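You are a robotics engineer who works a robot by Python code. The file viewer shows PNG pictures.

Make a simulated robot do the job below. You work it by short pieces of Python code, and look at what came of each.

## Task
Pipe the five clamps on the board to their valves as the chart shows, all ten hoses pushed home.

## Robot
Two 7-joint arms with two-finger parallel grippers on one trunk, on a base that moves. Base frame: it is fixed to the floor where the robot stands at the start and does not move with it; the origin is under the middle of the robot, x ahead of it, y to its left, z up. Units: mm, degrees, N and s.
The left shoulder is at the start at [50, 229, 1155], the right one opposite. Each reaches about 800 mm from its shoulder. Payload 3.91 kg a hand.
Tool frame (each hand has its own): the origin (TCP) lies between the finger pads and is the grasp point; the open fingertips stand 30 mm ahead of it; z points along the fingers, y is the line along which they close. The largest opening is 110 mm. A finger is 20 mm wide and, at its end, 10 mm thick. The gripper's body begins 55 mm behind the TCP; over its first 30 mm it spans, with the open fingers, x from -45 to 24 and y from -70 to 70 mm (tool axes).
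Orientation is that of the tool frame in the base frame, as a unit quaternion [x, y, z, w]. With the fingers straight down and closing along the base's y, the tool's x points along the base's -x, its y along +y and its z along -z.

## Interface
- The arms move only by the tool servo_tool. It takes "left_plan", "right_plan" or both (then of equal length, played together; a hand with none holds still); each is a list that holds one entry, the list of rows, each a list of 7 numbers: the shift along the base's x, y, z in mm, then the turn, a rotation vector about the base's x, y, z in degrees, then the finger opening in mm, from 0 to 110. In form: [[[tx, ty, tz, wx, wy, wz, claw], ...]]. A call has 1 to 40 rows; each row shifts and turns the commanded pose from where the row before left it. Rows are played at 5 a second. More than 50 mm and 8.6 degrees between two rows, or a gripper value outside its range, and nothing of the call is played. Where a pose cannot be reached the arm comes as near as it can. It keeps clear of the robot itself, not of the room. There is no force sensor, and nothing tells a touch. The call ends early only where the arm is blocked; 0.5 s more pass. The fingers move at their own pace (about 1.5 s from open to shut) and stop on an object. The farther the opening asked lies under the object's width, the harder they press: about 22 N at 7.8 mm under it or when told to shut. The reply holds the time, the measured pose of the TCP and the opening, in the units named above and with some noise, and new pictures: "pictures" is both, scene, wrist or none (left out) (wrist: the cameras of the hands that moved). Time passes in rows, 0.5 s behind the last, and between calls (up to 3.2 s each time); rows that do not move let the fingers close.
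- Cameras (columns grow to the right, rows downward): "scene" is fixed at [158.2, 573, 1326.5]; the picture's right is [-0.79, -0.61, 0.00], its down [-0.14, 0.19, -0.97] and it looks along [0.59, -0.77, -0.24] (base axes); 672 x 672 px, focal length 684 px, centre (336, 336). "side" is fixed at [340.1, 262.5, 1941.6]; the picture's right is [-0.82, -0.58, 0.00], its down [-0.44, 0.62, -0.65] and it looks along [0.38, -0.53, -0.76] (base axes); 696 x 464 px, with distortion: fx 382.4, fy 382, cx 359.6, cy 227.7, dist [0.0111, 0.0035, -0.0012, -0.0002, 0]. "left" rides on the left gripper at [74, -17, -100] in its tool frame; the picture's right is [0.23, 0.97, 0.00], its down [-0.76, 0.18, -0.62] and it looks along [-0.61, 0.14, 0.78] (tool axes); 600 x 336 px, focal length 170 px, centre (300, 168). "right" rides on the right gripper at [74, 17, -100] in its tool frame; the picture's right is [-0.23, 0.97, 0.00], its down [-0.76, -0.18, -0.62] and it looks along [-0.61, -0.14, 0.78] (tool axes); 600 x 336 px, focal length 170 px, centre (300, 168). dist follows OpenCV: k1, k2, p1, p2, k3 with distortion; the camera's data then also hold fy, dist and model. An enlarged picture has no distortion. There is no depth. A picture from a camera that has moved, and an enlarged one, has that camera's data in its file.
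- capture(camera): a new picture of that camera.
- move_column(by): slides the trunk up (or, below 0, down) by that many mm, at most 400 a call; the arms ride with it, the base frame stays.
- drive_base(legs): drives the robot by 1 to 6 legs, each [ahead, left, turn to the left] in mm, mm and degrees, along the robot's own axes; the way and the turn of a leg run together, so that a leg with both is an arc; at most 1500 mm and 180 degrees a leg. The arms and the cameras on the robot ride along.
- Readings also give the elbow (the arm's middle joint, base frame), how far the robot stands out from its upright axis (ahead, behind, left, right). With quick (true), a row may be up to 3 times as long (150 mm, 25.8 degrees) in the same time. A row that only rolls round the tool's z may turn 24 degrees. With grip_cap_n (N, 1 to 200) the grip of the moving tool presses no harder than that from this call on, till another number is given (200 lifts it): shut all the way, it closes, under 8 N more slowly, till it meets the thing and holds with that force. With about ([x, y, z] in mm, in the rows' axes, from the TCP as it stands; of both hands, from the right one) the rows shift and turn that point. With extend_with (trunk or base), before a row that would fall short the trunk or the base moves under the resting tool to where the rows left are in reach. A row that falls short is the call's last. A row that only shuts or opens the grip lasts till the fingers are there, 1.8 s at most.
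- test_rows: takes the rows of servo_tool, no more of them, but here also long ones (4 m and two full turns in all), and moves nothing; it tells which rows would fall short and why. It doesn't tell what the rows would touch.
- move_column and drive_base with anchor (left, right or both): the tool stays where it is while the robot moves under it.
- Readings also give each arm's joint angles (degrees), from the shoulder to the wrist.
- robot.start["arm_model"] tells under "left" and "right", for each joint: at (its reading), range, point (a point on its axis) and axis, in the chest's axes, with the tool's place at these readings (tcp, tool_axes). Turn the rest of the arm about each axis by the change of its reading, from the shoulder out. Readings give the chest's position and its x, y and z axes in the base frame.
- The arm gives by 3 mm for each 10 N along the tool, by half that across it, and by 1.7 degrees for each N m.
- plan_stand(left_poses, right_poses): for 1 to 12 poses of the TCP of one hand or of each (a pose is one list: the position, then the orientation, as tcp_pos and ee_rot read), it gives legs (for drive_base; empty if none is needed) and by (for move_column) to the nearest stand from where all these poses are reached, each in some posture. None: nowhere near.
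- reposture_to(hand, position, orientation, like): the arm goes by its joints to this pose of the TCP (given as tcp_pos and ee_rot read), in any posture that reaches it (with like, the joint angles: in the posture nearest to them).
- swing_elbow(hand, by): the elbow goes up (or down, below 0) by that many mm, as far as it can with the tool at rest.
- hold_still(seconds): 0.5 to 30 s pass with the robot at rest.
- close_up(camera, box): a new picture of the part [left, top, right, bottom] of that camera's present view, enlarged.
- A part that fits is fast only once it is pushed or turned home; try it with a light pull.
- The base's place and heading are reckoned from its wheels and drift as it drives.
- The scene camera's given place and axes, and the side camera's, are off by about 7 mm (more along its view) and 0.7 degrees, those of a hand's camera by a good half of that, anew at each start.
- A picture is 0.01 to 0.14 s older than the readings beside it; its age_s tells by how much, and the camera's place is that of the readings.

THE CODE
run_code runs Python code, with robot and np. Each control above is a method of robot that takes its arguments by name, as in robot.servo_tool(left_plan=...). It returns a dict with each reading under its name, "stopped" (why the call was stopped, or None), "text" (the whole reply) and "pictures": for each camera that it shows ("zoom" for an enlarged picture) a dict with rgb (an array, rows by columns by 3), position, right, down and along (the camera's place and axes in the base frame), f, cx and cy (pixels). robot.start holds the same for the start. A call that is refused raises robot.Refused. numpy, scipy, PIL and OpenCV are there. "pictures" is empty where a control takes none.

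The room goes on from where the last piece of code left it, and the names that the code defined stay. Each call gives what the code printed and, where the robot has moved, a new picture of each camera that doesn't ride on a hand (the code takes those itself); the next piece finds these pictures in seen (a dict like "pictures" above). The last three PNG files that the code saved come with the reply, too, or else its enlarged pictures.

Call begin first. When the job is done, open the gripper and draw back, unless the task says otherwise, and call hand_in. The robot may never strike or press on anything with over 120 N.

Request:
begin()

```text
The code runs in /workdir/runs/start0.
time_s: 0.0
left_tcp_pos: [416.4, 32.5, 1280.6]
left_ee_rot: [-0.001, 1.0, 0.0, 0.0]
left_width: 110.0
left_joint angles: [124.8, 12.0, -80.3, 70.7, 119.2, -115.2, 68.4]
left_elbow: [300.2, 275.9, 1333.8]
right_tcp_pos: [348.9, -330.2, 1298.9]
right_ee_rot: [0.0, 1.0, 0.0, 0.001]
right_width: 109.7
right_joint angles: [-8.1, 133.3, 39.1, 90.1, -43.7, 110.1, -152.5]
right_elbow: [97.7, -445.4, 1371.0]
trunk travel left (down, up): [-375.0, 128.0]
robot x, y, heading: [1.9, 1.5, -0.0]
stands out: [461.0, 295.0, 341.0, 519.0]
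chest position: [0.9, -0.7, 1156.7]
chest axes: [[1.0, 0.0, 0.0], [0.0, 1.0, 0.0], [0.0, 0.0, 1.0]]
at 0 s; pictures: scene, side
```

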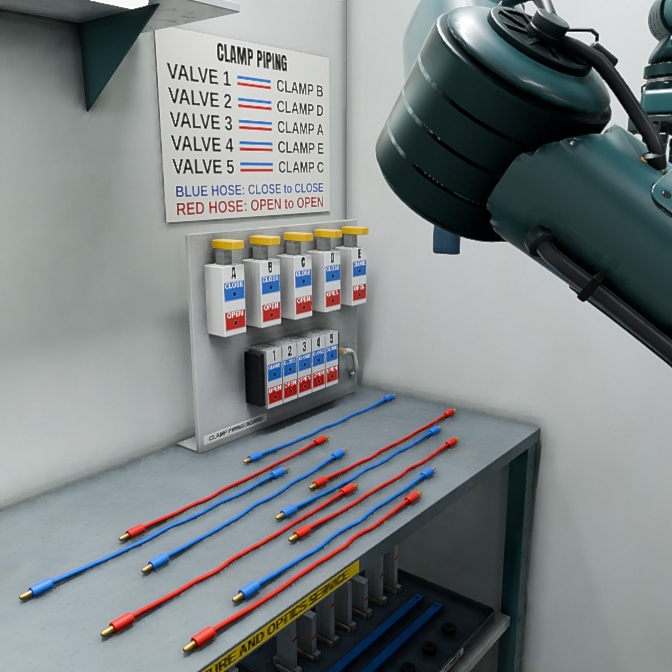

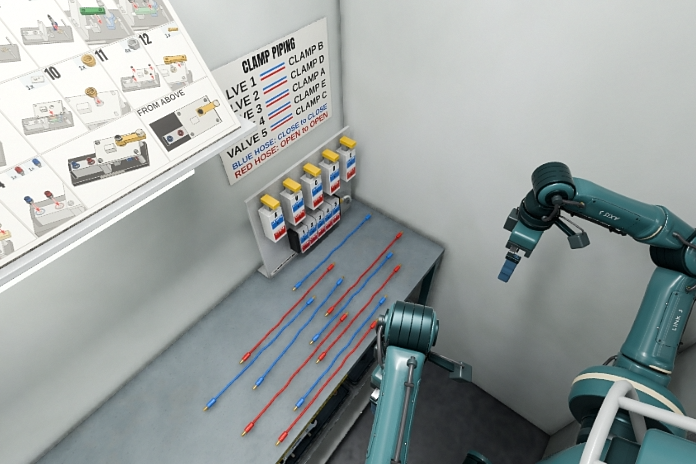

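```python
import json
print(robot.start.keys())
for k,v in robot.start.items():
    if k not in ('pictures','text'): print(k, v)
for c,p in robot.start['pictures'].items():
    print(c,{k:v for k,v in p.items() if k!='rgb'})
r=robot.close_up(camera='scene',box=[150,20,350,230])
r=robot.close_up(camera='scene',box=[180,210,390,450])
r=robot.close_up(camera='scene',box=[0,350,480,672])
print({k:v for k,v in r['pictures']['zoom'].items() if k!='rgb'})
```

```text
dict_keys(['stopped', 'text', 'time_s', 'left_tcp_pos', 'left_ee_rot', 'left_width', 'left_joint angles', 'left_elbow', 'right_tcp_pos', 'right_ee_rot', 'right_width', 'right_joint angles', 'right_elbow', 'trunk travel left (down, up)', 'robot x, y, heading', 'stands out', 'chest position', 'chest axes', 'pictures', 'arm_model'])
stopped None
time_s 0.0
left_tcp_pos [416.4, 32.5, 1280.6]
left_ee_rot [-0.001, 1.0, 0.0, 0.0]
left_width 110.0
left_joint angles [124.8, 12.0, -80.3, 70.7, 119.2, -115.2, 68.4]
left_elbow [300.2, 275.9, 1333.8]
right_tcp_pos [348.9, -330.2, 1298.9]
right_ee_rot [0.0, 1.0, 0.0, 0.001]
right_width 109.7
right_joint angles [-8.1, 133.3, 39.1, 90.1, -43.7, 110.1, -152.5]
right_elbow [97.7, -445.4, 1371.0]
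trunk travel left (down, up) [-375.0, 128.0]
robot x, y, heading [1.9, 1.5, -0.0]
stands out [461.0, 295.0, 341.0, 519.0]
chest position [0.9, -0.7, 1156.7]
chest axes [[1.0, 0.0, 0.0], [0.0, 1.0, 0.0], [0.0, 0.0, 1.0]]
arm_model {'left': {'at': [124.77, 12.04, -80.28, 70.69, 119.2, -115.17, 68.4], 'range': [[-66.0, 170.0], [-23.0, 147.0], [-147.0, 147.0], [2.0, 144.0], [-164.0, 164.0], [-115.0, 115.0], [-172.0, 172.0]], 'point': [[50.0, 164.6, 0.0], [50.0, 229.0, 0.0], [124.7, 248.4, 51.9], [300.5, 274.4, 178.0], [347.3, 204.0, 227.8], [415.4, 32.5, 314.7], [415.5, 32.5, 259.7]], 'axis': [[0.0, -1.0, 0.0], [-0.5703, 0.0, 0.8214], [-0.8034, -0.2086, -0.5577], [0.5911, -0.1652, -0.7895], [-0.3342, 0.8407, -0.426], [-0.9292, -0.3695, -0.0003], [-0.0006, 0.0007, 1.0]], 'slides': [False, False, False, False, False, False, False], 'tcp': [415.5, 32.4, 124.7], 'tool_axes': [[-1.0, -0.0015, -0.0006], [-0.0015, 1.0, -0.0007], [0.0006, -0.0007, -1.0]]}, 'right': {'at': [-8.12, 133.29, 39.09, 90.05, -43.66, 110.11, -152.54], 'range': [[-66.0, 170.0], [-23.0, 147.0], [-147.0, 147.0], [2.0, 144.0], [-164.0, 164.0], [-115.0, 115.0], [-172.0, 172.0]], 'point': [[50.0, -164.6, 0.0], [50.0, -229.0, 0.0], [59.0, -296.7, 63.1], [96.7, -446.0, 217.3], [178.6, -419.0, 263.9], [348.6, -330.7, 334.2], [348.6, -330.6, 279.2]], 'axis': [[0.0, -1.0, 0.0], [-0.99, 0.0, 0.1412], [0.0968, -0.7279, 0.6788], [-0.5444, 0.5322, 0.6483], [0.8331, 0.433, 0.3441], [-0.4612, 0.8873, 0.0002], [0.0002, 0.0003, -1.0]], 'slides': [False, False, False, False, False, False, False], 'tcp': [348.6, -330.6, 144.2], 'tool_axes': [[-1.0, -0.0002, -0.0002], [-0.0002, 1.0, 0.0003], [0.0002, 0.0003, -1.0]]}}
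scene {'position': array([ 158.2,  573. , 1326.5]), 'right': array([-0.7919, -0.6107,  0.    ]), 'down': array([-0.1442,  0.187 , -0.9717]), 'along': array([ 0.5934, -0.7695, -0.2362]), 'f': 683.6, 'cx': 336.0, 'cy': 336.0, 'age_s': 0.041}
right {'position': array([ 273.8, -313. , 1399. ]), 'right': array([0.2266, 0.974 , 0.002 ]), 'down': array([ 0.7614, -0.1785,  0.6232]), 'along': array([ 0.6074, -0.1397, -0.7821]), 'f': 169.7, 'cx': 300.0, 'cy': 168.0, 'age_s': 0.038}
left {'position': array([ 342.1,   15.3, 1380.1]), 'right': array([-0.2265,  0.974 ,  0.0016]), 'down': array([0.762 , 0.1762, 0.6231]), 'along': array([ 0.6066,  0.1424, -0.7822]), 'f': 169.7, 'cx': 300.0, 'cy': 168.0, 'age_s': 0.046}
side {'position': array([ 340.1,  262.5, 1941.6]), 'right': array([-0.8161, -0.5779,  0.    ]), 'down': array([-0.4375,  0.6178, -0.6535]), 'along': array([ 0.3776, -0.5333, -0.757 ]), 'f': 382.4, 'cx': 359.6, 'cy': 227.7, 'fy': 382.0, 'dist': array([ 0.0111,  0.0035, -0.0012, -0.0002,  0.    ]), 'model': 'radial', 'age_s': 0.042}
{'position': array([ 158.2,  573. , 1326.5]), 'right': array([-0.7919, -0.6107,  0.    ]), 'down': array([-0.1442,  0.187 , -0.9717]), 'along': array([ 0.5934, -0.7695, -0.2362]), 'f': 957.1, 'cx': 470.4, 'cy': 201.6, 'age_s': 0.041}
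at 0 s; pictures: 002_zoom.png, 003_zoom.png, 004_zoom.png
```

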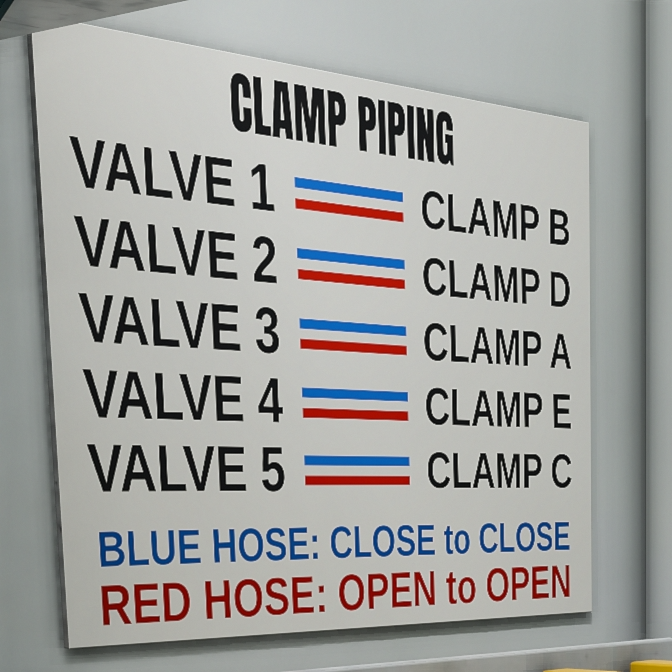

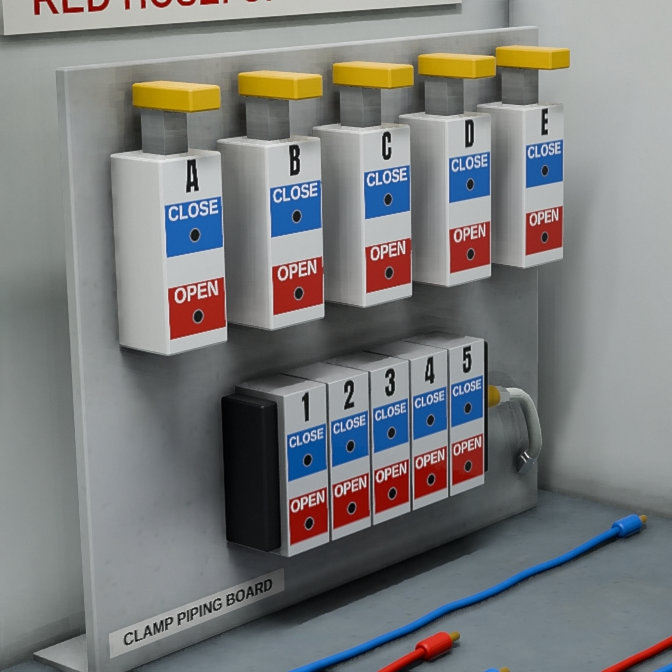

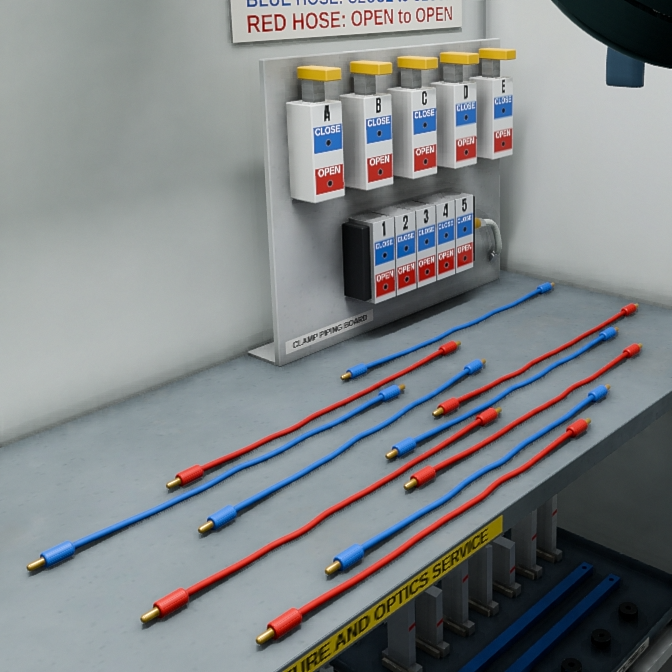

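```python
from PIL import Image
import cv2
from scipy.spatial.transform import Rotation as Rot
def save(p,name,scale=1):
    im=Image.fromarray(p['rgb'] if isinstance(p,dict) else p)
    if scale!=1: im=im.resize((int(im.width*scale),int(im.height*scale)),Image.LANCZOS)
    im.save(name)
def cap(c): 
    r=robot.capture(camera=c); return r['pictures'][c]
def zoom(c,box):
    return robot.close_up(camera=c,box=[int(b) for b in box])['pictures']['zoom']
L=cap('left');R=cap('right')
save(L,'l.png',2);save(R,'r.png',2)
zs=zoom('side',[180,110,460,464]);save(zs,'s.png')
print({k:v for k,v in zs.items() if k!='rgb'})
```

```text
{'position': array([ 340.1,  262.5, 1941.6]), 'right': array([-0.8161, -0.5779,  0.    ]), 'down': array([-0.4375,  0.6178, -0.6535]), 'along': array([ 0.3776, -0.5333, -0.757 ]), 'f': 497.5, 'cx': 399.1, 'cy': 152.8, 'age_s': 0.042}
at 0 s; pictures: l.png, r.png, s.png
```

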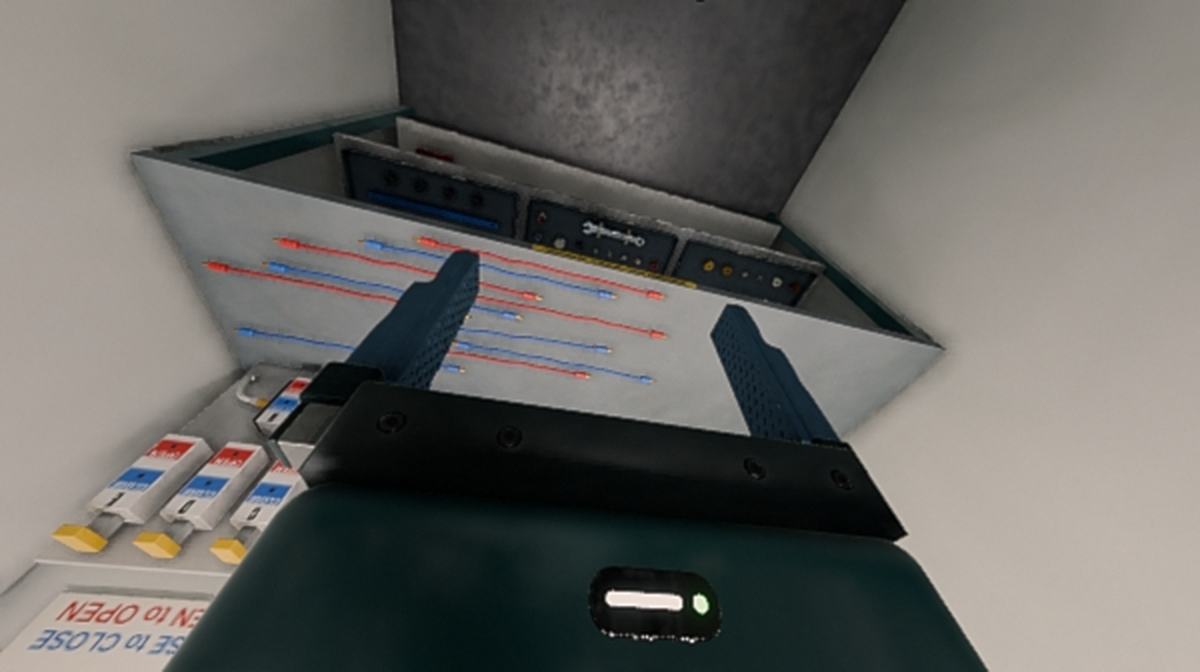

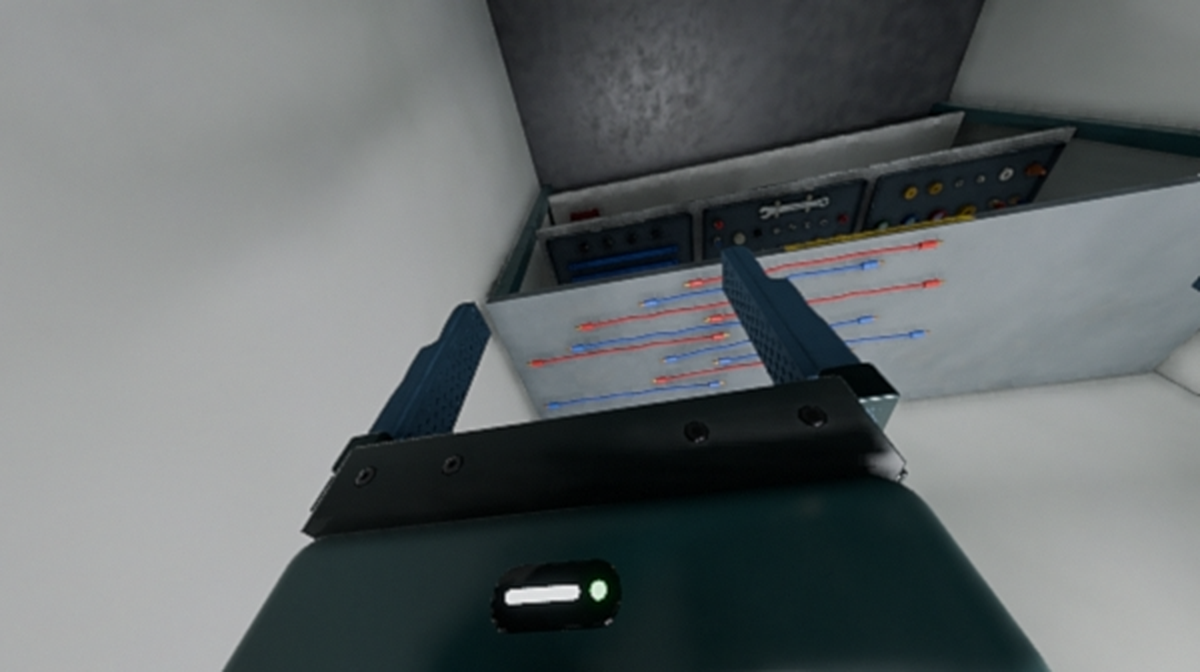

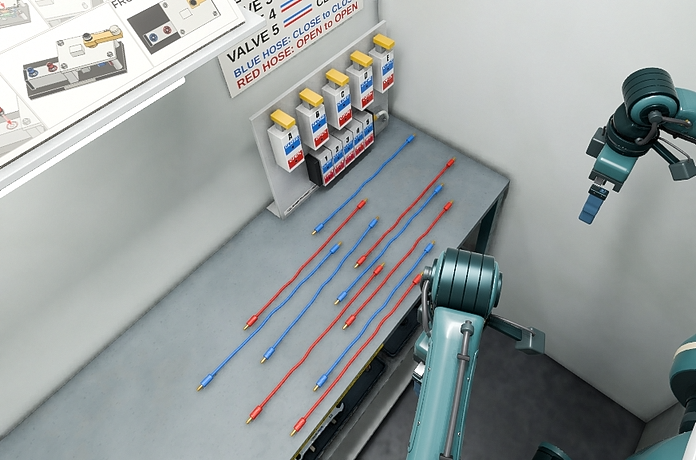

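```python
def ray(p,u,v):
    x=(u-p['cx'])/p['f']; y=(v-p['cy'])/p.get('fy',p['f'])
    if 'dist' in p:
        K=np.array([[p['f'],0,p['cx']],[0,p['fy'],p['cy']],[0,0,1.]])
        x,y=cv2.undistortPoints(np.array([[[u,v]]],float),K,np.array(p['dist']))[0,0]
    d=p['right']*x+p['down']*y+p['along']
    return np.array(p['position'],float),d/np.linalg.norm(d)
def proj(p,X):
    d=np.array(X,float)-p['position']
    z=d@p['along']
    return np.stack([p['cx']+p['f']*(d@p['right'])/z,p['cy']+p.get('fy',p['f'])*(d@p['down'])/z],-1)
def tri(rays):
    A=np.zeros((3,3));b=np.zeros(3)
    for o,d in rays:
        M=np.eye(3)-np.outer(d,d);A+=M;b+=M@o
    X=np.linalg.solve(A,b)
    return X,[round(float(np.linalg.norm(np.cross(X-o,d))),1) for o,d in rays]
def hit(p,u,v,ax,val):
    o,d=ray(p,u,v);t=(val-o[ax])/d[ax];return o+t*d
np.set_printoptions(precision=1,suppress=True,linewidth=160)
zb_s=zoom('side',[245,125,375,275]);save(zb_s,'a.png')
zb_c=zoom('scene',[180,210,390,450]);save(zb_c,'b.png')
zh_s=zoom('side',[190,200,430,460]);save(zh_s,'c.png')
zh_c=zoom('scene',[0,350,480,672])
print(zb_s['rgb'].shape,zh_s['rgb'].shape)
```

```text
(460, 696, 3) (460, 696, 3)
at 0 s; pictures: a.png, b.png, c.png
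```

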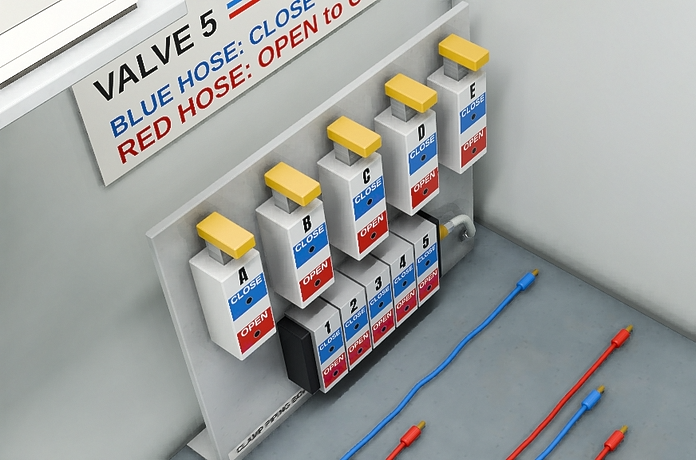

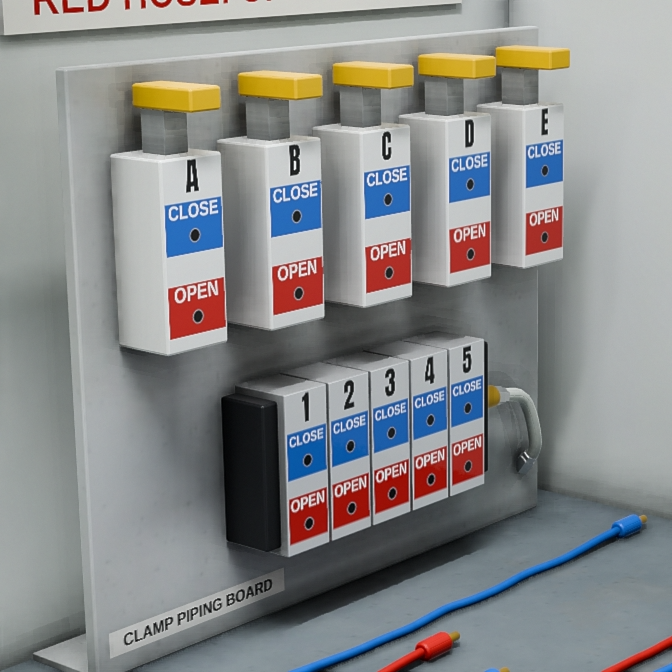

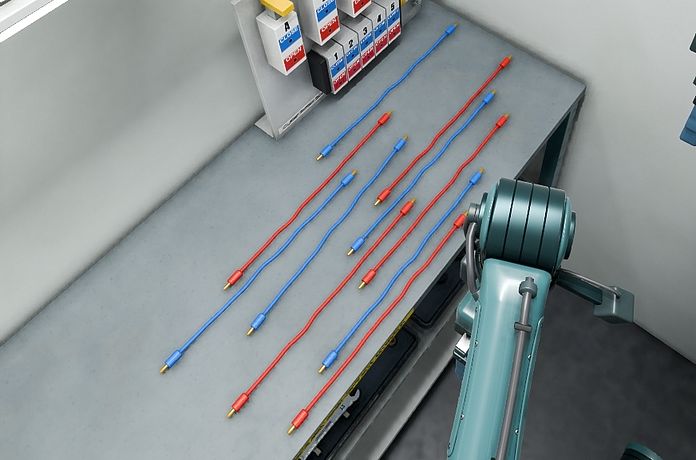

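```python
sc={'Ac':(194,235),'Ao':(198,316),'Bc':(297,216),'Bo':(299,293),'Cc':(388,200),'Co':(389,273),'Dc':(470,184),'Do':(470,254),'Ec':(545,171),'Eo':(544,237),'1c':(307,460),'1o':(309,523),'5c':(467,408),'5o':(468,466)}
sd={'Ac':(249,301),'Ao':(258,335),'Bc':(312,249),'Bo':(317,283),'Cc':(370,201),'Co':(373,235),'Dc':(424,157),'Do':(425,192),'Ec':(474,116),'Eo':(473,151),'1c':(332,348),'1o':(336,374),'5c':(428,263),'5o':(429,289)}
for k in sc: print(k,*tri([ray(zb_c,*sc[k]),ray(zb_s,*sd[k])]))
hs={'b1':[((342,378),(318,159)),((555,285),(457,24))],
'r1':[((167,487),(224,289)),((461,343),(391,112))],
'b2':[((28,569),(161,372)),((405,387),(355,171))],
'b3':[((199,531),(248,334)),((486,361),(407,136))],
'r2':[((433,415),(376,205)),((638,305),(511,56))],
'b4':[((386,457),(348,254)),((617,329),(494,91))],
'r3':[((141,620),(228,417)),((501,409),(415,199))],
'r4':[((405,488),(360,288)),((641,345),(508,114))],
'b5':[((326,572),(319,373)),((609,386),(483,168))],
'r5':[((256,641),(289,433)),((590,421),(468,212))]}
for k,v in hs.items():
    a,ea=tri([ray(zh_c,*v[0][0]),ray(zh_s,*v[0][1])]);b,eb=tri([ray(zh_c,*v[1][0]),ray(zh_s,*v[1][1])])
    print(k,a,ea,b,eb,np.linalg.norm(a-b))
S0=robot.start['pictures']['scene'];D0=robot.start['pictures']['side']
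print('corner',tri([ray(S0,540,429),ray(D0,445,248)]))
print('board top left',tri([ray(zb_c,57,68),ray(zb_s,147,234)]))
print('board top right',tri([ray(zb_c,537,27),ray(zb_s,469,3)]))
print('shelf',tri([ray(S0,239,5),ray(D0,253,124)]))
```

```text
Ac [ 944.2 -185.  1132.9] [3.5, 3.5]
Ao [ 942.5 -184.4 1085.8] [3.6, 3.6]
Bc [ 941.1 -268.5 1133.1] [3.8, 3.8]
Bo [ 940.8 -267.6 1085.8] [3.4, 3.4]
Cc [ 939.  -352.  1132.5] [4.5, 4.5]
Co [ 938.8 -351.2 1085.3] [4.0, 4.0]
Dc [ 935.3 -433.8 1133.3] [5.3, 5.3]
Do [ 934.5 -431.7 1086.2] [4.7, 4.7]
Ec [ 932.5 -516.6 1132.9] [5.7, 5.7]
Eo [ 931.5 -513.3 1086.5] [5.0, 5.0]
1c [ 941.8 -273.1  978. ] [3.7, 3.7]
1o [ 939.3 -270.5  937.7] [3.4, 3.4]
5c [ 934.6 -428.5  979.2] [4.9, 4.9]
5o [ 932.9 -426.3  938.6] [4.2, 4.2]
b1 [ 899.4 -149.7  867.7] [2.6, 2.6] [ 880.2 -574.6  871.1] [3.6, 3.6] 425.3229603168443
r1 [859.7 117.2 865.9] [0.5, 0.5] [ 852.  -309.7  871.3] [1.4, 1.4] 426.9809254981541
b2 [843.4 258.1 864.8] [0.0, 0.0] [ 824.4 -170.3  870.3] [0.2, 0.2] 428.8523283745553
b3 [776.7 144.7 867.1] [0.1, 0.1] [ 793.6 -283.6  871.2] [1.2, 1.2] 428.57054854211486
r2 [ 753.2 -137.8  869.9] [2.3, 2.3] [ 736.5 -561.5  875.2] [3.2, 3.2] 424.0272585283149
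b4 [734.3 -42.1 869. ] [0.8, 0.8] [ 716.6 -465.5  874.1] [2.4, 2.4] 423.85018917579885
r3 [715.8 242.2 868. ] [0.7, 0.7] [ 702.  -186.   873.6] [0.5, 0.5] 428.41607670090536
r4 [681.2  -9.3 870. ] [0.6, 0.6] [ 664.9 -433.2  875.4] [2.5, 2.5] 424.2765716833358
b5 [648.  123.4 870.9] [1.1, 1.1] [ 639.3 -306.7  873.7] [1.4, 1.4] 430.14740279736725
r5 [630.5 207.  869.5] [0.5, 0.5] [ 612.5 -218.6  874.2] [0.5, 0.5] 426.0172011140738
corner (array([ 578.2, -592.2,  864.2]), [4.3, 4.3])
board top left (array([ 998. , -137.5, 1228. ]), [4.1, 4.1])
board top right (array([ 976.3, -568.3, 1228.1]), [7.0, 7.0])
shelf (array([ 847.6, -115.6, 1534.8]), [0.8, 0.8])
at 0 s; pictures: none, as the robot has not moved
```

```python
import time
for uv in [(540,429),(450,490),(350,557),(200,657)]: print('edge scene',hit(S0,*uv,2,865))
for uv in [(445,248),(300,417)]: print('edge side',hit(D0,*uv,2,865))
for uv in [(135/2,153/2),(940/2,347/2),(243/2,368/2)]: print('L',hit(L,*uv,2,865))
for uv in [(487/2,303/2),(1198/2,180/2),(545/2,417/2)]: print('R',hit(R,*uv,2,865))
for uv in [(487/2,0),(540/2,187/2),(985/2,0),(950/2,100/2)]: print('R floor',hit(R,*uv,2,0))
for uv in [(392/2,0),(398/2,105/2),(905/2,0),(780/2,210/2)]: print('L floor',hit(L,*uv,2,0))
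AM=robot.start['arm_model']
def fk(hand,q,chest=np.zeros(3),full=False):
    m=AM[hand];Rm=np.eye(3);t=np.zeros(3);pts=[];axs=[]
    for i in range(7):
        p=np.array(m['point'][i]);a=np.array(m['axis'][i]);a=a/np.linalg.norm(a)
        pts.append(Rm@p+t+chest);axs.append(Rm@a)
        Ri=Rot.from_rotvec(a*np.radians(q[i]-m['at'][i])).as_matrix()
        t=Rm@(p-Ri@p)+t;Rm=Rm@Ri
    P=Rm@np.array(m['tcp'])+t+chest;Rt=Rm@np.array(m['tool_axes']).T
    return (P,Rt,np.array(pts),np.array(axs)) if full else (P,Rt)
for h in ['left','right']:
    P,Rt,pts,axs=fk(h,[0]*7,full=True);print(h,P,Rt.round(2),pts,axs.round(2),sep='\n')
print(robot.hold_still(seconds=0.5)['text'])
```

```text
edge scene [ 581.  -587.4  865. ]
edge scene [ 593.1 -267.9  865. ]
edge scene [603.1 -32.1 865. ]
edge scene [613.5 199.7 865. ]
edge side [ 574.2 -593.4  865. ]
edge side [627.1 125.2 865. ]
L [ 574.8 -576.4  865. ]
L [616.  776.6 865. ]
L [ 993.3 -599.5  865. ]
R [ 563.7 -595.8  865. ]
R [603.1 518.6 865. ]
R [ 907.8 -599.6  865. ]
R floor [  52.1 -600.1    0. ]
R floor [ 582.6 -622.4    0. ]
R floor [384.6 830.7   0. ]
R floor [633.1 827.1   0. ]
L floor [ 333.3 -604.7    0. ]
L floor [ 596.8 -621.7    0. ]
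L floor [ -4.8 848.    0. ]
L floor [619.6 824.2   0. ]
left
[  49.8  229.  -800. ]
[[-1. -0.  0.]
 [-0.  1. -0.]
 [-0.  0. -1.]]
[[  50.   164.6    0. ]
 [  50.   229.     0. ]
 [  50.   229.   -93. ]
 [  70.   229.  -310. ]
 [  49.9  229.  -406. ]
 [  49.9  228.9 -610. ]
 [  49.9  229.  -665. ]]
[[ 0. -1.  0.]
 [ 1.  0.  0.]
 [ 0. -0.  1.]
 [ 0. -1. -0.]
 [ 0. -0.  1.]
 [ 0. -1. -0.]
 [-0.  0.  1.]]
right
[  50. -229. -800.]
[[-1. -0.  0.]
 [-0.  1.  0.]
 [-0.  0. -1.]]
[[  50.  -164.6    0. ]
 [  50.  -229.     0. ]
 [  50.  -229.   -93. ]
 [  70.  -229.  -310. ]
 [  50.1 -229.  -405.9]
 [  50.  -228.9 -610. ]
 [  50.  -229.  -665. ]]
[[ 0. -1.  0.]
 [-1.  0. -0.]
 [ 0.  0. -1.]
 [ 0. -1. -0.]
 [ 0.  0. -1.]
 [ 0. -1. -0.]
 [ 0.  0. -1.]]
time_s: 0.5
left_tcp_pos: [416.4, 32.5, 1280.6]
left_ee_rot: [-0.001, 1.0, 0.0, 0.0]
left_width: 110.0
left_joint angles: [124.8, 12.0, -80.3, 70.7, 119.2, -115.2, 68.4]
left_elbow: [300.2, 275.9, 1333.8]
right_tcp_pos: [348.9, -330.2, 1298.9]
right_ee_rot: [0.0, 1.0, 0.0, 0.001]
right_width: 109.7
right_joint angles: [-8.1, 133.3, 39.1, 90.0, -43.7, 110.1, -152.5]
right_elbow: [97.7, -445.4, 1371.0]
trunk travel left (down, up): [-375.0, 128.0]
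robot x, y, heading: [1.9, 1.5, -0.0]
stands out: [461.0, 295.0, 341.0, 519.0]
chest position: [0.9, -0.7, 1156.7]
chest axes: [[1.0, 0.0, 0.0], [0.0, 1.0, 0.0], [0.0, 0.0, 1.0]]
at 1 s; pictures: scene, side
```

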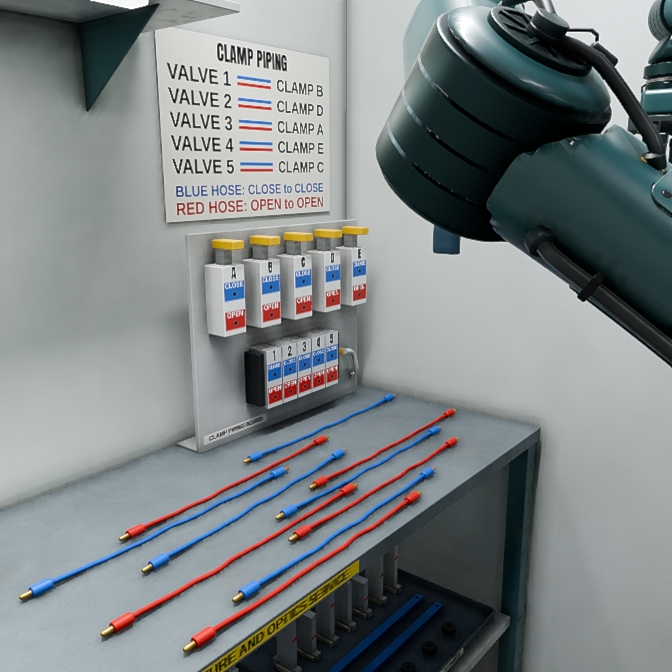

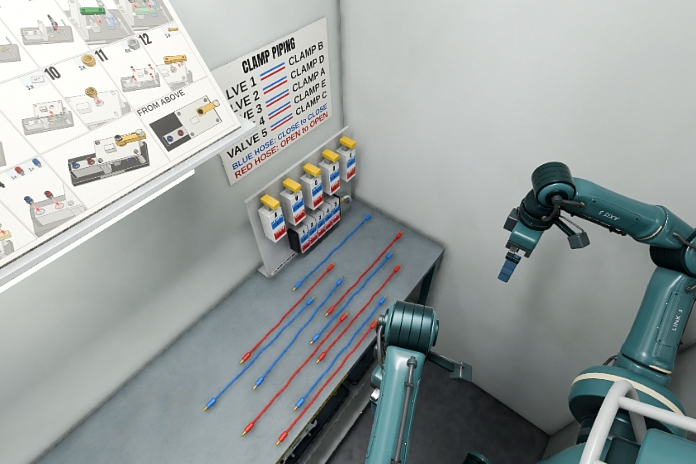

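```python
z1=zoom('side',[470,150,630,300]);save(z1,'a.png')
z2=zoom('scene',[90,570,230,670]);save(z2,'b.png')
z3=zoom('scene',[255,340,345,420]);save(z3,'c.png')
print(z2['f'],z3['f'])
for y in (-600,0): print(robot.plan_stand(right_poses=[[930,-516,1133,*Rot.from_euler('y',140,degrees=True).as_quat()],[930,-273,938,*Rot.from_euler('y',140,degrees=True).as_quat()]])['text']);break
```

```text
3281.5 5104.5
legs: [[300.0, -75.0, 0.0], [0.0, 0.0, 15.0]]
by: 0.0
at 1 s; pictures: scene, side, a.png, b.png, c.png
```

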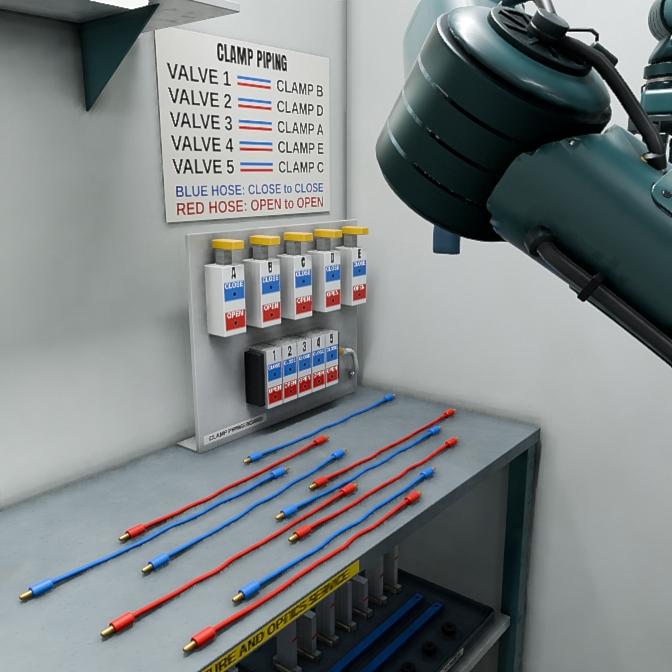

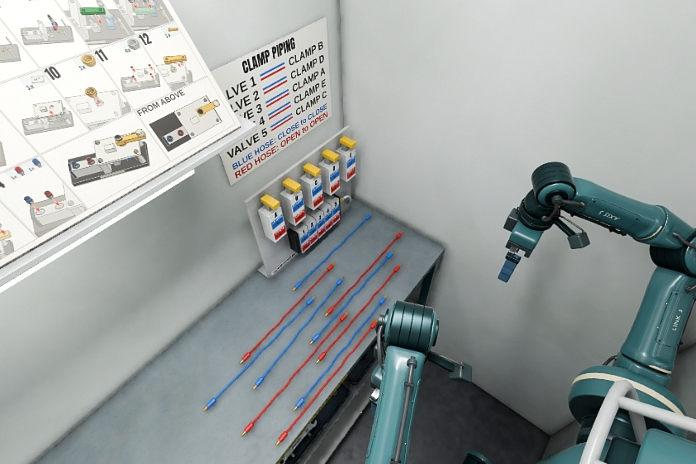

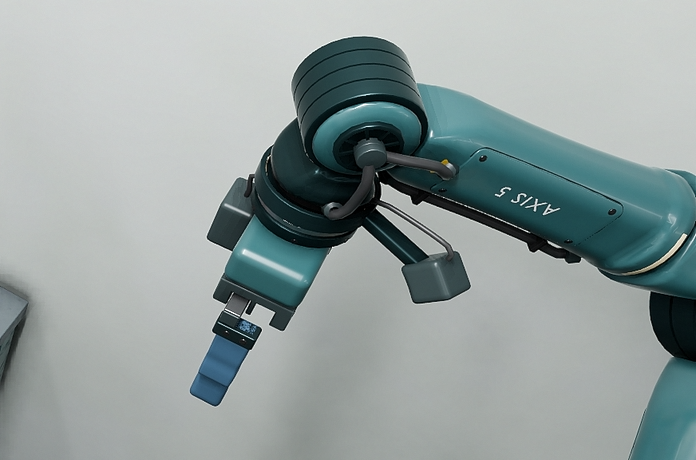

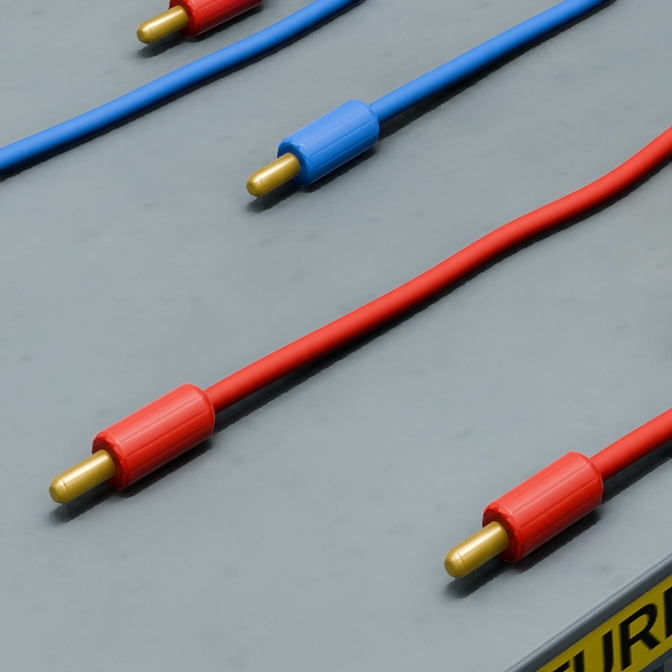

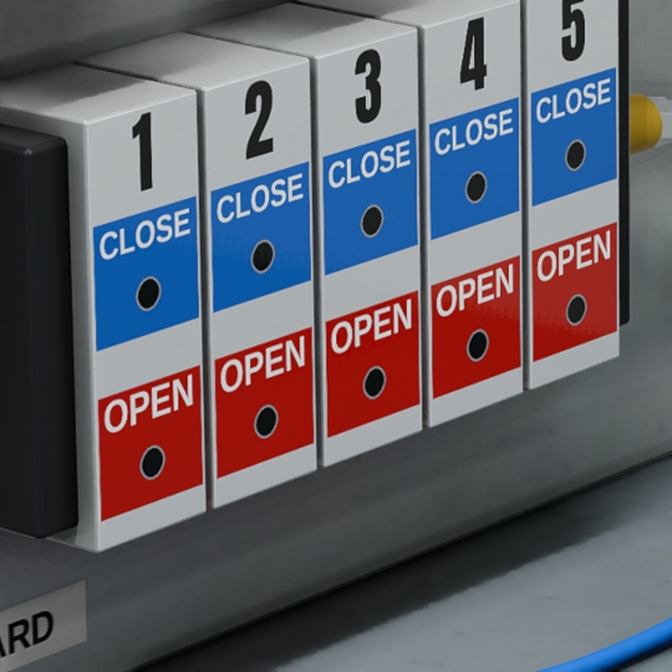

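```python
ST=dict(robot.start)
def upd(r):
    for k,v in r.items():
        if k not in('pictures','text'): ST[k]=v
    if r.get('stopped'): print('STOPPED:',r['stopped'])
    return r
def pose(h='right'):
    return np.array(ST[h+'_tcp_pos'],float),Rot.from_quat(ST[h+'_ee_rot']).as_matrix()
def status(h='right'):
    print(h,'tcp',ST[h+'_tcp_pos'],'q',ST[h+'_ee_rot'],'w',ST[h+'_width'],'J',ST[h+'_joint angles'],'elb',ST[h+'_elbow'],'chest',ST['chest position'],'t',ST['time_s'])
from scipy.optimize import least_squares
RNG={h:np.array(AM[h]['range']) for h in AM}
def ik(hand,P,Rt,q0,chest=None,Rc=None,wreg=0.02,margin=3):
    chest=np.array(ST['chest position']) if chest is None else chest
    Rc=np.array(ST['chest axes']).T if Rc is None else Rc
    Pl=Rc.T@(np.array(P)-chest);Rl=Rc.T@Rt
    lo,hi=RNG[hand][:,0]+margin,RNG[hand][:,1]-margin
    q0=np.clip(np.array(q0,float),lo+.1,hi-.1)
    def f(q):
        p,r=fk(hand,q);return np.r_[p-Pl,Rot.from_matrix(r@Rl.T).as_rotvec()*200,wreg*(q-q0)]
    s=least_squares(f,q0,bounds=(lo,hi),max_nfev=60)
    p,r,pts,_=fk(hand,s.x,full=True)
    return s.x,np.linalg.norm(s.fun[:6]),Rc@pts[3]+chest
ch=np.array(ST['chest position'])
for q in ([0,15,0,80,0,-70,0],[-20,15,0,100,0,-80,0],[10,15,0,60,0,-90,0],[20,20,0,80,0,-105,0]):
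    P,Rt,pts,_=fk('left',q,ch,True);print(q,P,Rt[:,2].round(2),Rt[:,0].round(2),pts[3],pts[5])
```

```text
[0, 15, 0, 80, 0, -70, 0] [395.8 375.6 607.1] [ 0.2  0.2 -0.9] [-1.   0.  -0.2] [ 70.9 308.5 857.3] [362.9 327.1 787.8]
[-20, 15, 0, 100, 0, -80, 0] [260.9 346.4 611.3] [ 0.   0.2 -1. ] [-1.   0.1  0. ] [-32.7 308.5 868.5] [258.9 300.1 795.6]
[10, 15, 0, 60, 0, -90, 0] [330.6 394.4 576.5] [-0.3  0.2 -0.9] [-0.9 -0.1  0.3] [122.6 308.5 865.3] [396.7 351.8 749.4]
[20, 20, 0, 80, 0, -105, 0] [446.6 417.8 746.7] [-0.1  0.3 -0.9] [-1.  -0.1  0.1] [169.3 334.3 889.8] [466.8 358.8 926.2]
at 1 s; pictures: none, as the robot has not moved
```

```python
CMD={h:list(pose(h)) for h in('left','right')}
WID={'left':110.,'right':110.}
def mkrows(P0,R0,way,w,step=40,ang=7.5):
    rows=[]
    for wp in way:
        P1,R1=np.array(wp[0],float),wp[1]
        w1=wp[2] if len(wp)>2 and wp[2] is not None else w
        st=wp[3] if len(wp)>3 else step
        rv=np.degrees(Rot.from_matrix(R1@R0.T).as_rotvec());d=P1-P0
        n=int(max(1,np.ceil(np.linalg.norm(d)/st),np.ceil(np.linalg.norm(rv)/ang)))
        for i in range(n): rows.append([*(d/n),*(rv/n),float(w1)])
        P0,R0,w=P1,R1,w1
    return [[float(x) for x in r] for r in rows],P0,R0,w
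def test(h,way,**k):
    rows,_,_,_=mkrows(*CMD[h],way,WID[h],step=150,ang=25)
    r=robot.test_rows(**{h+'_plan':[rows[:40]]});print(r['text']);return r
def go(h,way,step=40,ang=7.5,verbose=True,**kw):
    rows,P1,R1,w=mkrows(*CMD[h],way,WID[h],step,ang)
    ok=True
    for i in range(0,len(rows),40):
        r=upd(robot.servo_tool(**{h+'_plan':[rows[i:i+40]]},**kw))
        if r.get('stopped'): ok=False;print(r['text']);break
    WID[h]=w
    Pm,Rm=pose(h)
    if ok: CMD[h]=[P1,R1]
    else: CMD[h]=[Pm,Rm]
    e=Pm-P1;er=np.degrees(Rot.from_matrix(Rm@R1.T).as_rotvec())
    if np.linalg.norm(e)>8: print(r['text'])
    if verbose: print(h,'at',Pm,'err',e,er,'w',ST[h+'_width'],'J',np.array(ST[h+'_joint angles']),'elb',np.array(ST[h+'_elbow']))
    return ok
def RT(yaw,tilt,roll=0):
    # fingers lean toward heading yaw, tilt from straight down; camera on the near/low side; roll about the heading
    return (Rot.from_euler('z',yaw,degrees=True)*Rot.from_euler('x',roll,degrees=True)*Rot.from_euler('y',180-tilt,degrees=True)).as_matrix()
way=[([420,200,1200],RT(-20,0)),([400,380,1000],RT(-80,0))]
r=test('left',way)
```

```text
every row is in reach
at 1 s; pictures: scene, side
```

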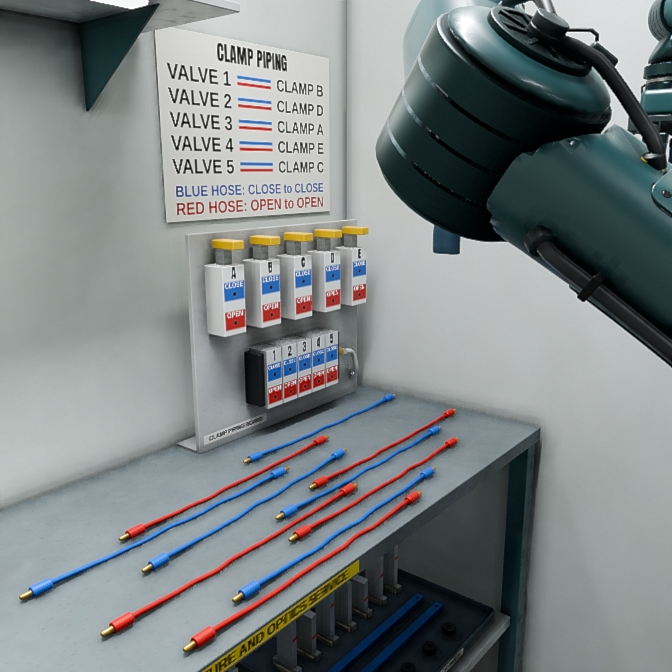

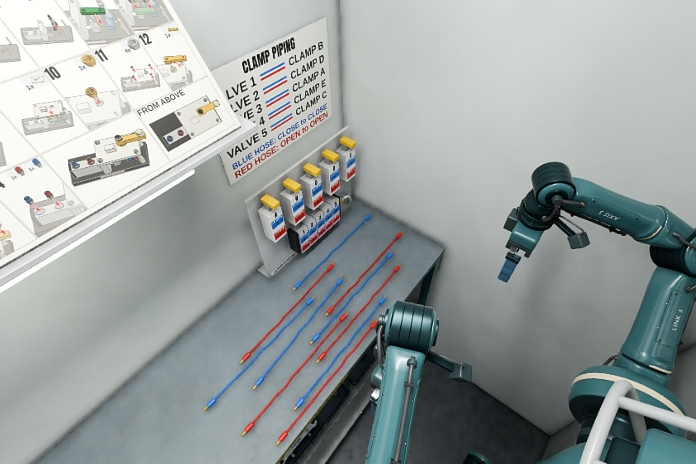

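```python
go('left',way)
L=cap('left');save(L,'l.png',2);print(ST['stands out'])
```

```text
left at [399.8 378.7 998. ] err [-0.2 -1.3 -2. ] [ 0.   0.  -0.1] w 110.0 J [ 105.8   76.8 -102.1  110.2   94.5  -91.9  -47. ] elb [ 137.4  525.8 1175.9]
[471.0, 295.0, 589.0, 520.0]
at 4 s; pictures: scene, side, l.png
```

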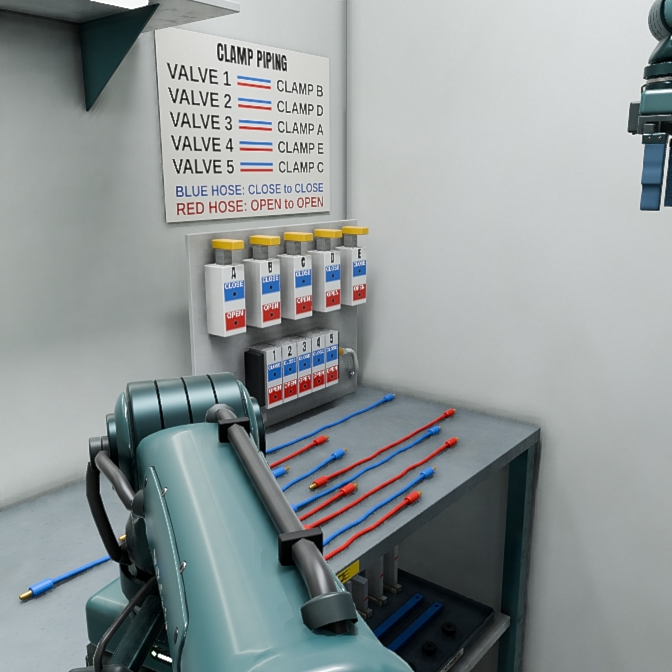

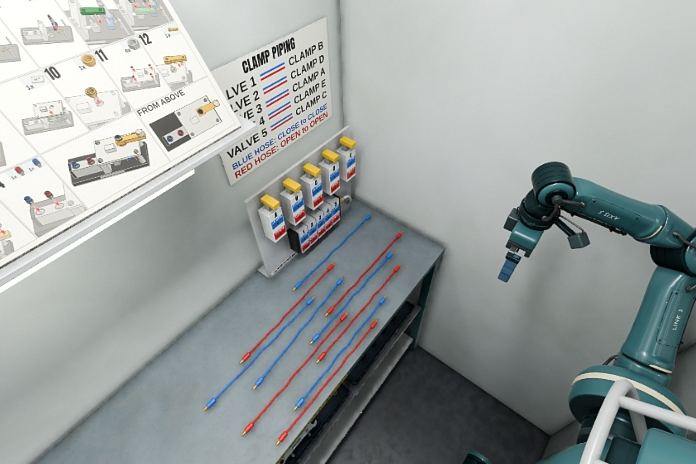

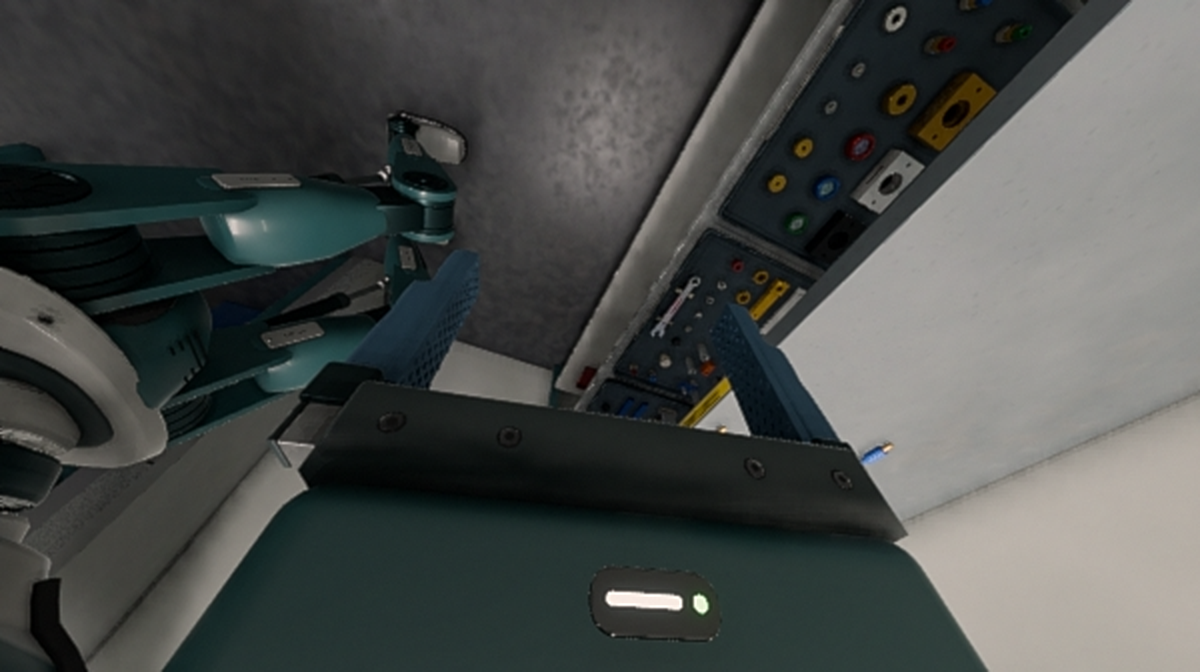

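```python
for uv in [(468,150),(395,112),(455,200)]:
    print([hit(L,uv[0]/2,uv[1]/2,2,z) for z in (0,80,200)])
for uv in [(740,40),(560,385),(720,215)]:
    print('shelf',[hit(L,uv[0]/2,uv[1]/2,0,x) for x in (600,620)])
save(zoom('left',[150,30,290,170]),'a.png')
YAW=-2.4
def tcp_for(G,R,off=22): return np.array(G,float)-off*R[:,2]
def evalstand(bx,by,hd,cz,tilt=42):
    Rc=Rot.from_euler('z',hd,degrees=True).as_matrix();ch=np.array([bx,by,cz])
    T=[('Ec',(915,-516,1133),YAW),('Ac',(927,-185,1133),YAW),('1o',(924,-272,938),YAW),('5o',(917,-428,938),YAW),
       ('b1R',(880,-545,871),-92),('r2R',(736,-530,871),-92),('r5R',(612,-190,871),-92),('b2R',(824,-140,871),-92),('r4R',(665,-405,871),-92),
       ('f1',(780,0,871),88),('f2',(650,-150,871),130),('f3',(640,-300,871),160)]
    out=[]
    for n,G,yw in T:
        R=RT(yw,tilt);best=None
        for q0 in ([40,40,0,60,0,0,0],[30,70,60,70,-60,30,0],[60,20,-40,60,40,0,0],[30,70,60,70,-60,60,-120],[30,70,60,70,-60,-30,120],[30,70,60,70,90,60,-90]):
            q,e,el=ik('right',tcp_for(G,R),R,q0,ch,Rc)
            if best is None or e<best[1]-0.3: best=(q,e,el)
        out.append((n,*best))
    return out
for s in [(260,0,0,1230),(240,0,20,1230)]:
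    print(s)
    for n,q,e,el in evalstand(*s): print(n,q.round(0),round(e,1),el.round(0))
```

```text
[array([ 95.2, 124.5,   0. ]), array([115.3, 148.1,  80. ]), array([145.4, 183.5, 200. ])]
[array([-102.5,  140.4,    0. ]), array([-68. , 162.9,  80. ]), array([-16.3, 196.5, 200. ])]
[array([ 80.9, -33.2,   0. ]), array([102. ,   1.9,  80. ]), array([133.8,  54.4, 200. ])]
shelf [array([600. , 586. , 249.4]), array([620. , 598. , 175.1])]
shelf [array([ 600. , -479.2,  212.3]), array([ 620. , -560.3,  134.8])]
shelf [array([600. , 359.1, 599.5]), array([620. , 351.3, 555.8])]
(260, 0, 0, 1230)
Ec [ 62.  38.  -3.  61.  35. -85. -13.] 0.0 [ 535. -420. 1132.]
Ac [ 59.   8. -19.  84.  12. -97.  20.] 0.0 [ 583. -268. 1087.]
1o [ 36.  16. -13.  80.  13. -71.  12.] 0.0 [ 501. -310.  999.]
5o [ 37.  32.  -8.  70.  33. -64.  -2.] 0.0 [ 483. -392. 1030.]
b1R [ 67.  15.  17.   8. -54. -65.  89.] 17.0 [ 591. -316. 1130.]
r2R [ 28.   6.  23.  77. -44. -87.  63.] 0.0 [ 472. -268.  968.]
r5R [  73.   22. -109.  103. -112.  112.    0.] 0.0 [ 590. -327. 1138.]
b2R [  55.  -20.  -14.   27.  -37. -103.  114.] 0.0 [ 558. -119. 1079.]
r4R [ 15. -17.  21. 102. -60. -90.  60.] 0.0 [ 405. -147.  946.]
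f1 [ 37.  10. -33.  73.  63. -79. -61.] 0.0 [ 507. -273.  994.]
f2 [ 57.  45. -78.  85. -69.  80.  81.] 0.0 [ 509. -433. 1106.]
f3 [ 59.  48. -77.  71. -78. 105.  43.] 0.0 [ 503. -445. 1118.]
(240, 0, 20, 1230)
Ec [ 31.  61.  26.  72.  45. -87. -11.] 0.0 [ 542. -427. 1117.]
Ac [  47.   29.   -2.  100.   15. -105.   20.] 0.0 [ 615. -266. 1058.]
1o [ 16.  36.   6.  95.  22. -73.  20.] 0.0 [ 509. -343.  996.]
5o [  6.  48.  21.  82.  41. -63.   2.] 0.0 [ 482. -407. 1031.]
b1R [ 43.  37.  13.  35. -25. -78.  81.] 0.1 [ 600. -313. 1062.]
r2R [ 22.   9.  54.  88. -47. -82.  52.] 0.0 [ 507. -215.  954.]
r5R [  67.   47. -105.  116. -113.  112.    9.] 0.1 [ 632. -328. 1138.]
b2R [  38.   -7.    6.   62.  -52. -110.   99.] 0.0 [545. -93. 999.]
r4R [ 18. -17.  51. 113. -59. -83.  50.] 0.0 [437. -91. 947.]
f1 [ 23.  36. -24.  90.  73. -70. -52.] 0.0 [ 536. -322. 1002.]
f2 [ 30.  71. -55.  98. -66.  73.  80.] 0.0 [ 529. -444. 1134.]
f3 [ 28.  75. -51.  84. -73.  98.  43.] 0.0 [ 519. -455. 1149.]
at 4 s; pictures: a.png
```

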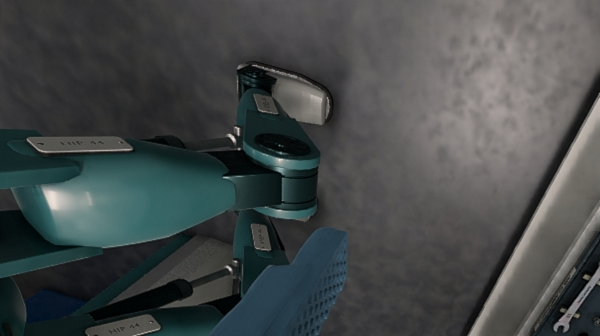

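```python
qL=[-15,18,0,55,0,-35,0]
P,Rt,pts,_=fk('left',qL,np.array(ST['chest position']),True);print(P,pts[3],pts[5])
r=upd(robot.reposture_to(hand='left',position=P.tolist(),orientation=Rot.from_matrix(Rt).as_quat().tolist(),like=qL))
print(r['text']);CMD['left']=list(pose('left'))
```

```text
[191.7 438.3 451.4] [ -6.9 324.9 866. ] [173.  383.1 632.2]
time_s: 9.2
left_tcp_pos: [191.4, 437.3, 451.2]
left_ee_rot: [0.047, 0.987, 0.149, 0.044]
left_width: 110.0
left_joint angles: [-15.3, 18.0, 0.2, 55.4, 0.0, -35.2, -0.2]
left_elbow: [-8.4, 328.7, 864.4]
right_tcp_pos: [349.0, -330.3, 1298.8]
right_ee_rot: [0.0, 1.0, 0.0, 0.001]
right_width: 109.7
right_joint angles: [-8.1, 133.3, 39.1, 90.1, -43.7, 110.1, -152.5]
right_elbow: [96.6, -448.5, 1371.4]
trunk travel left (down, up): [-375.0, 128.0]
robot x, y, heading: [1.9, 1.5, -0.0]
stands out: [395.0, 295.0, 510.0, 519.0]
chest position: [-0.1, 0.0, 1155.2]
chest axes: [[1.0, 0.0, 0.0], [0.0, 1.0, 0.0001], [0.0, -0.0001, 1.0]]
at 9 s; pictures: scene, side
```

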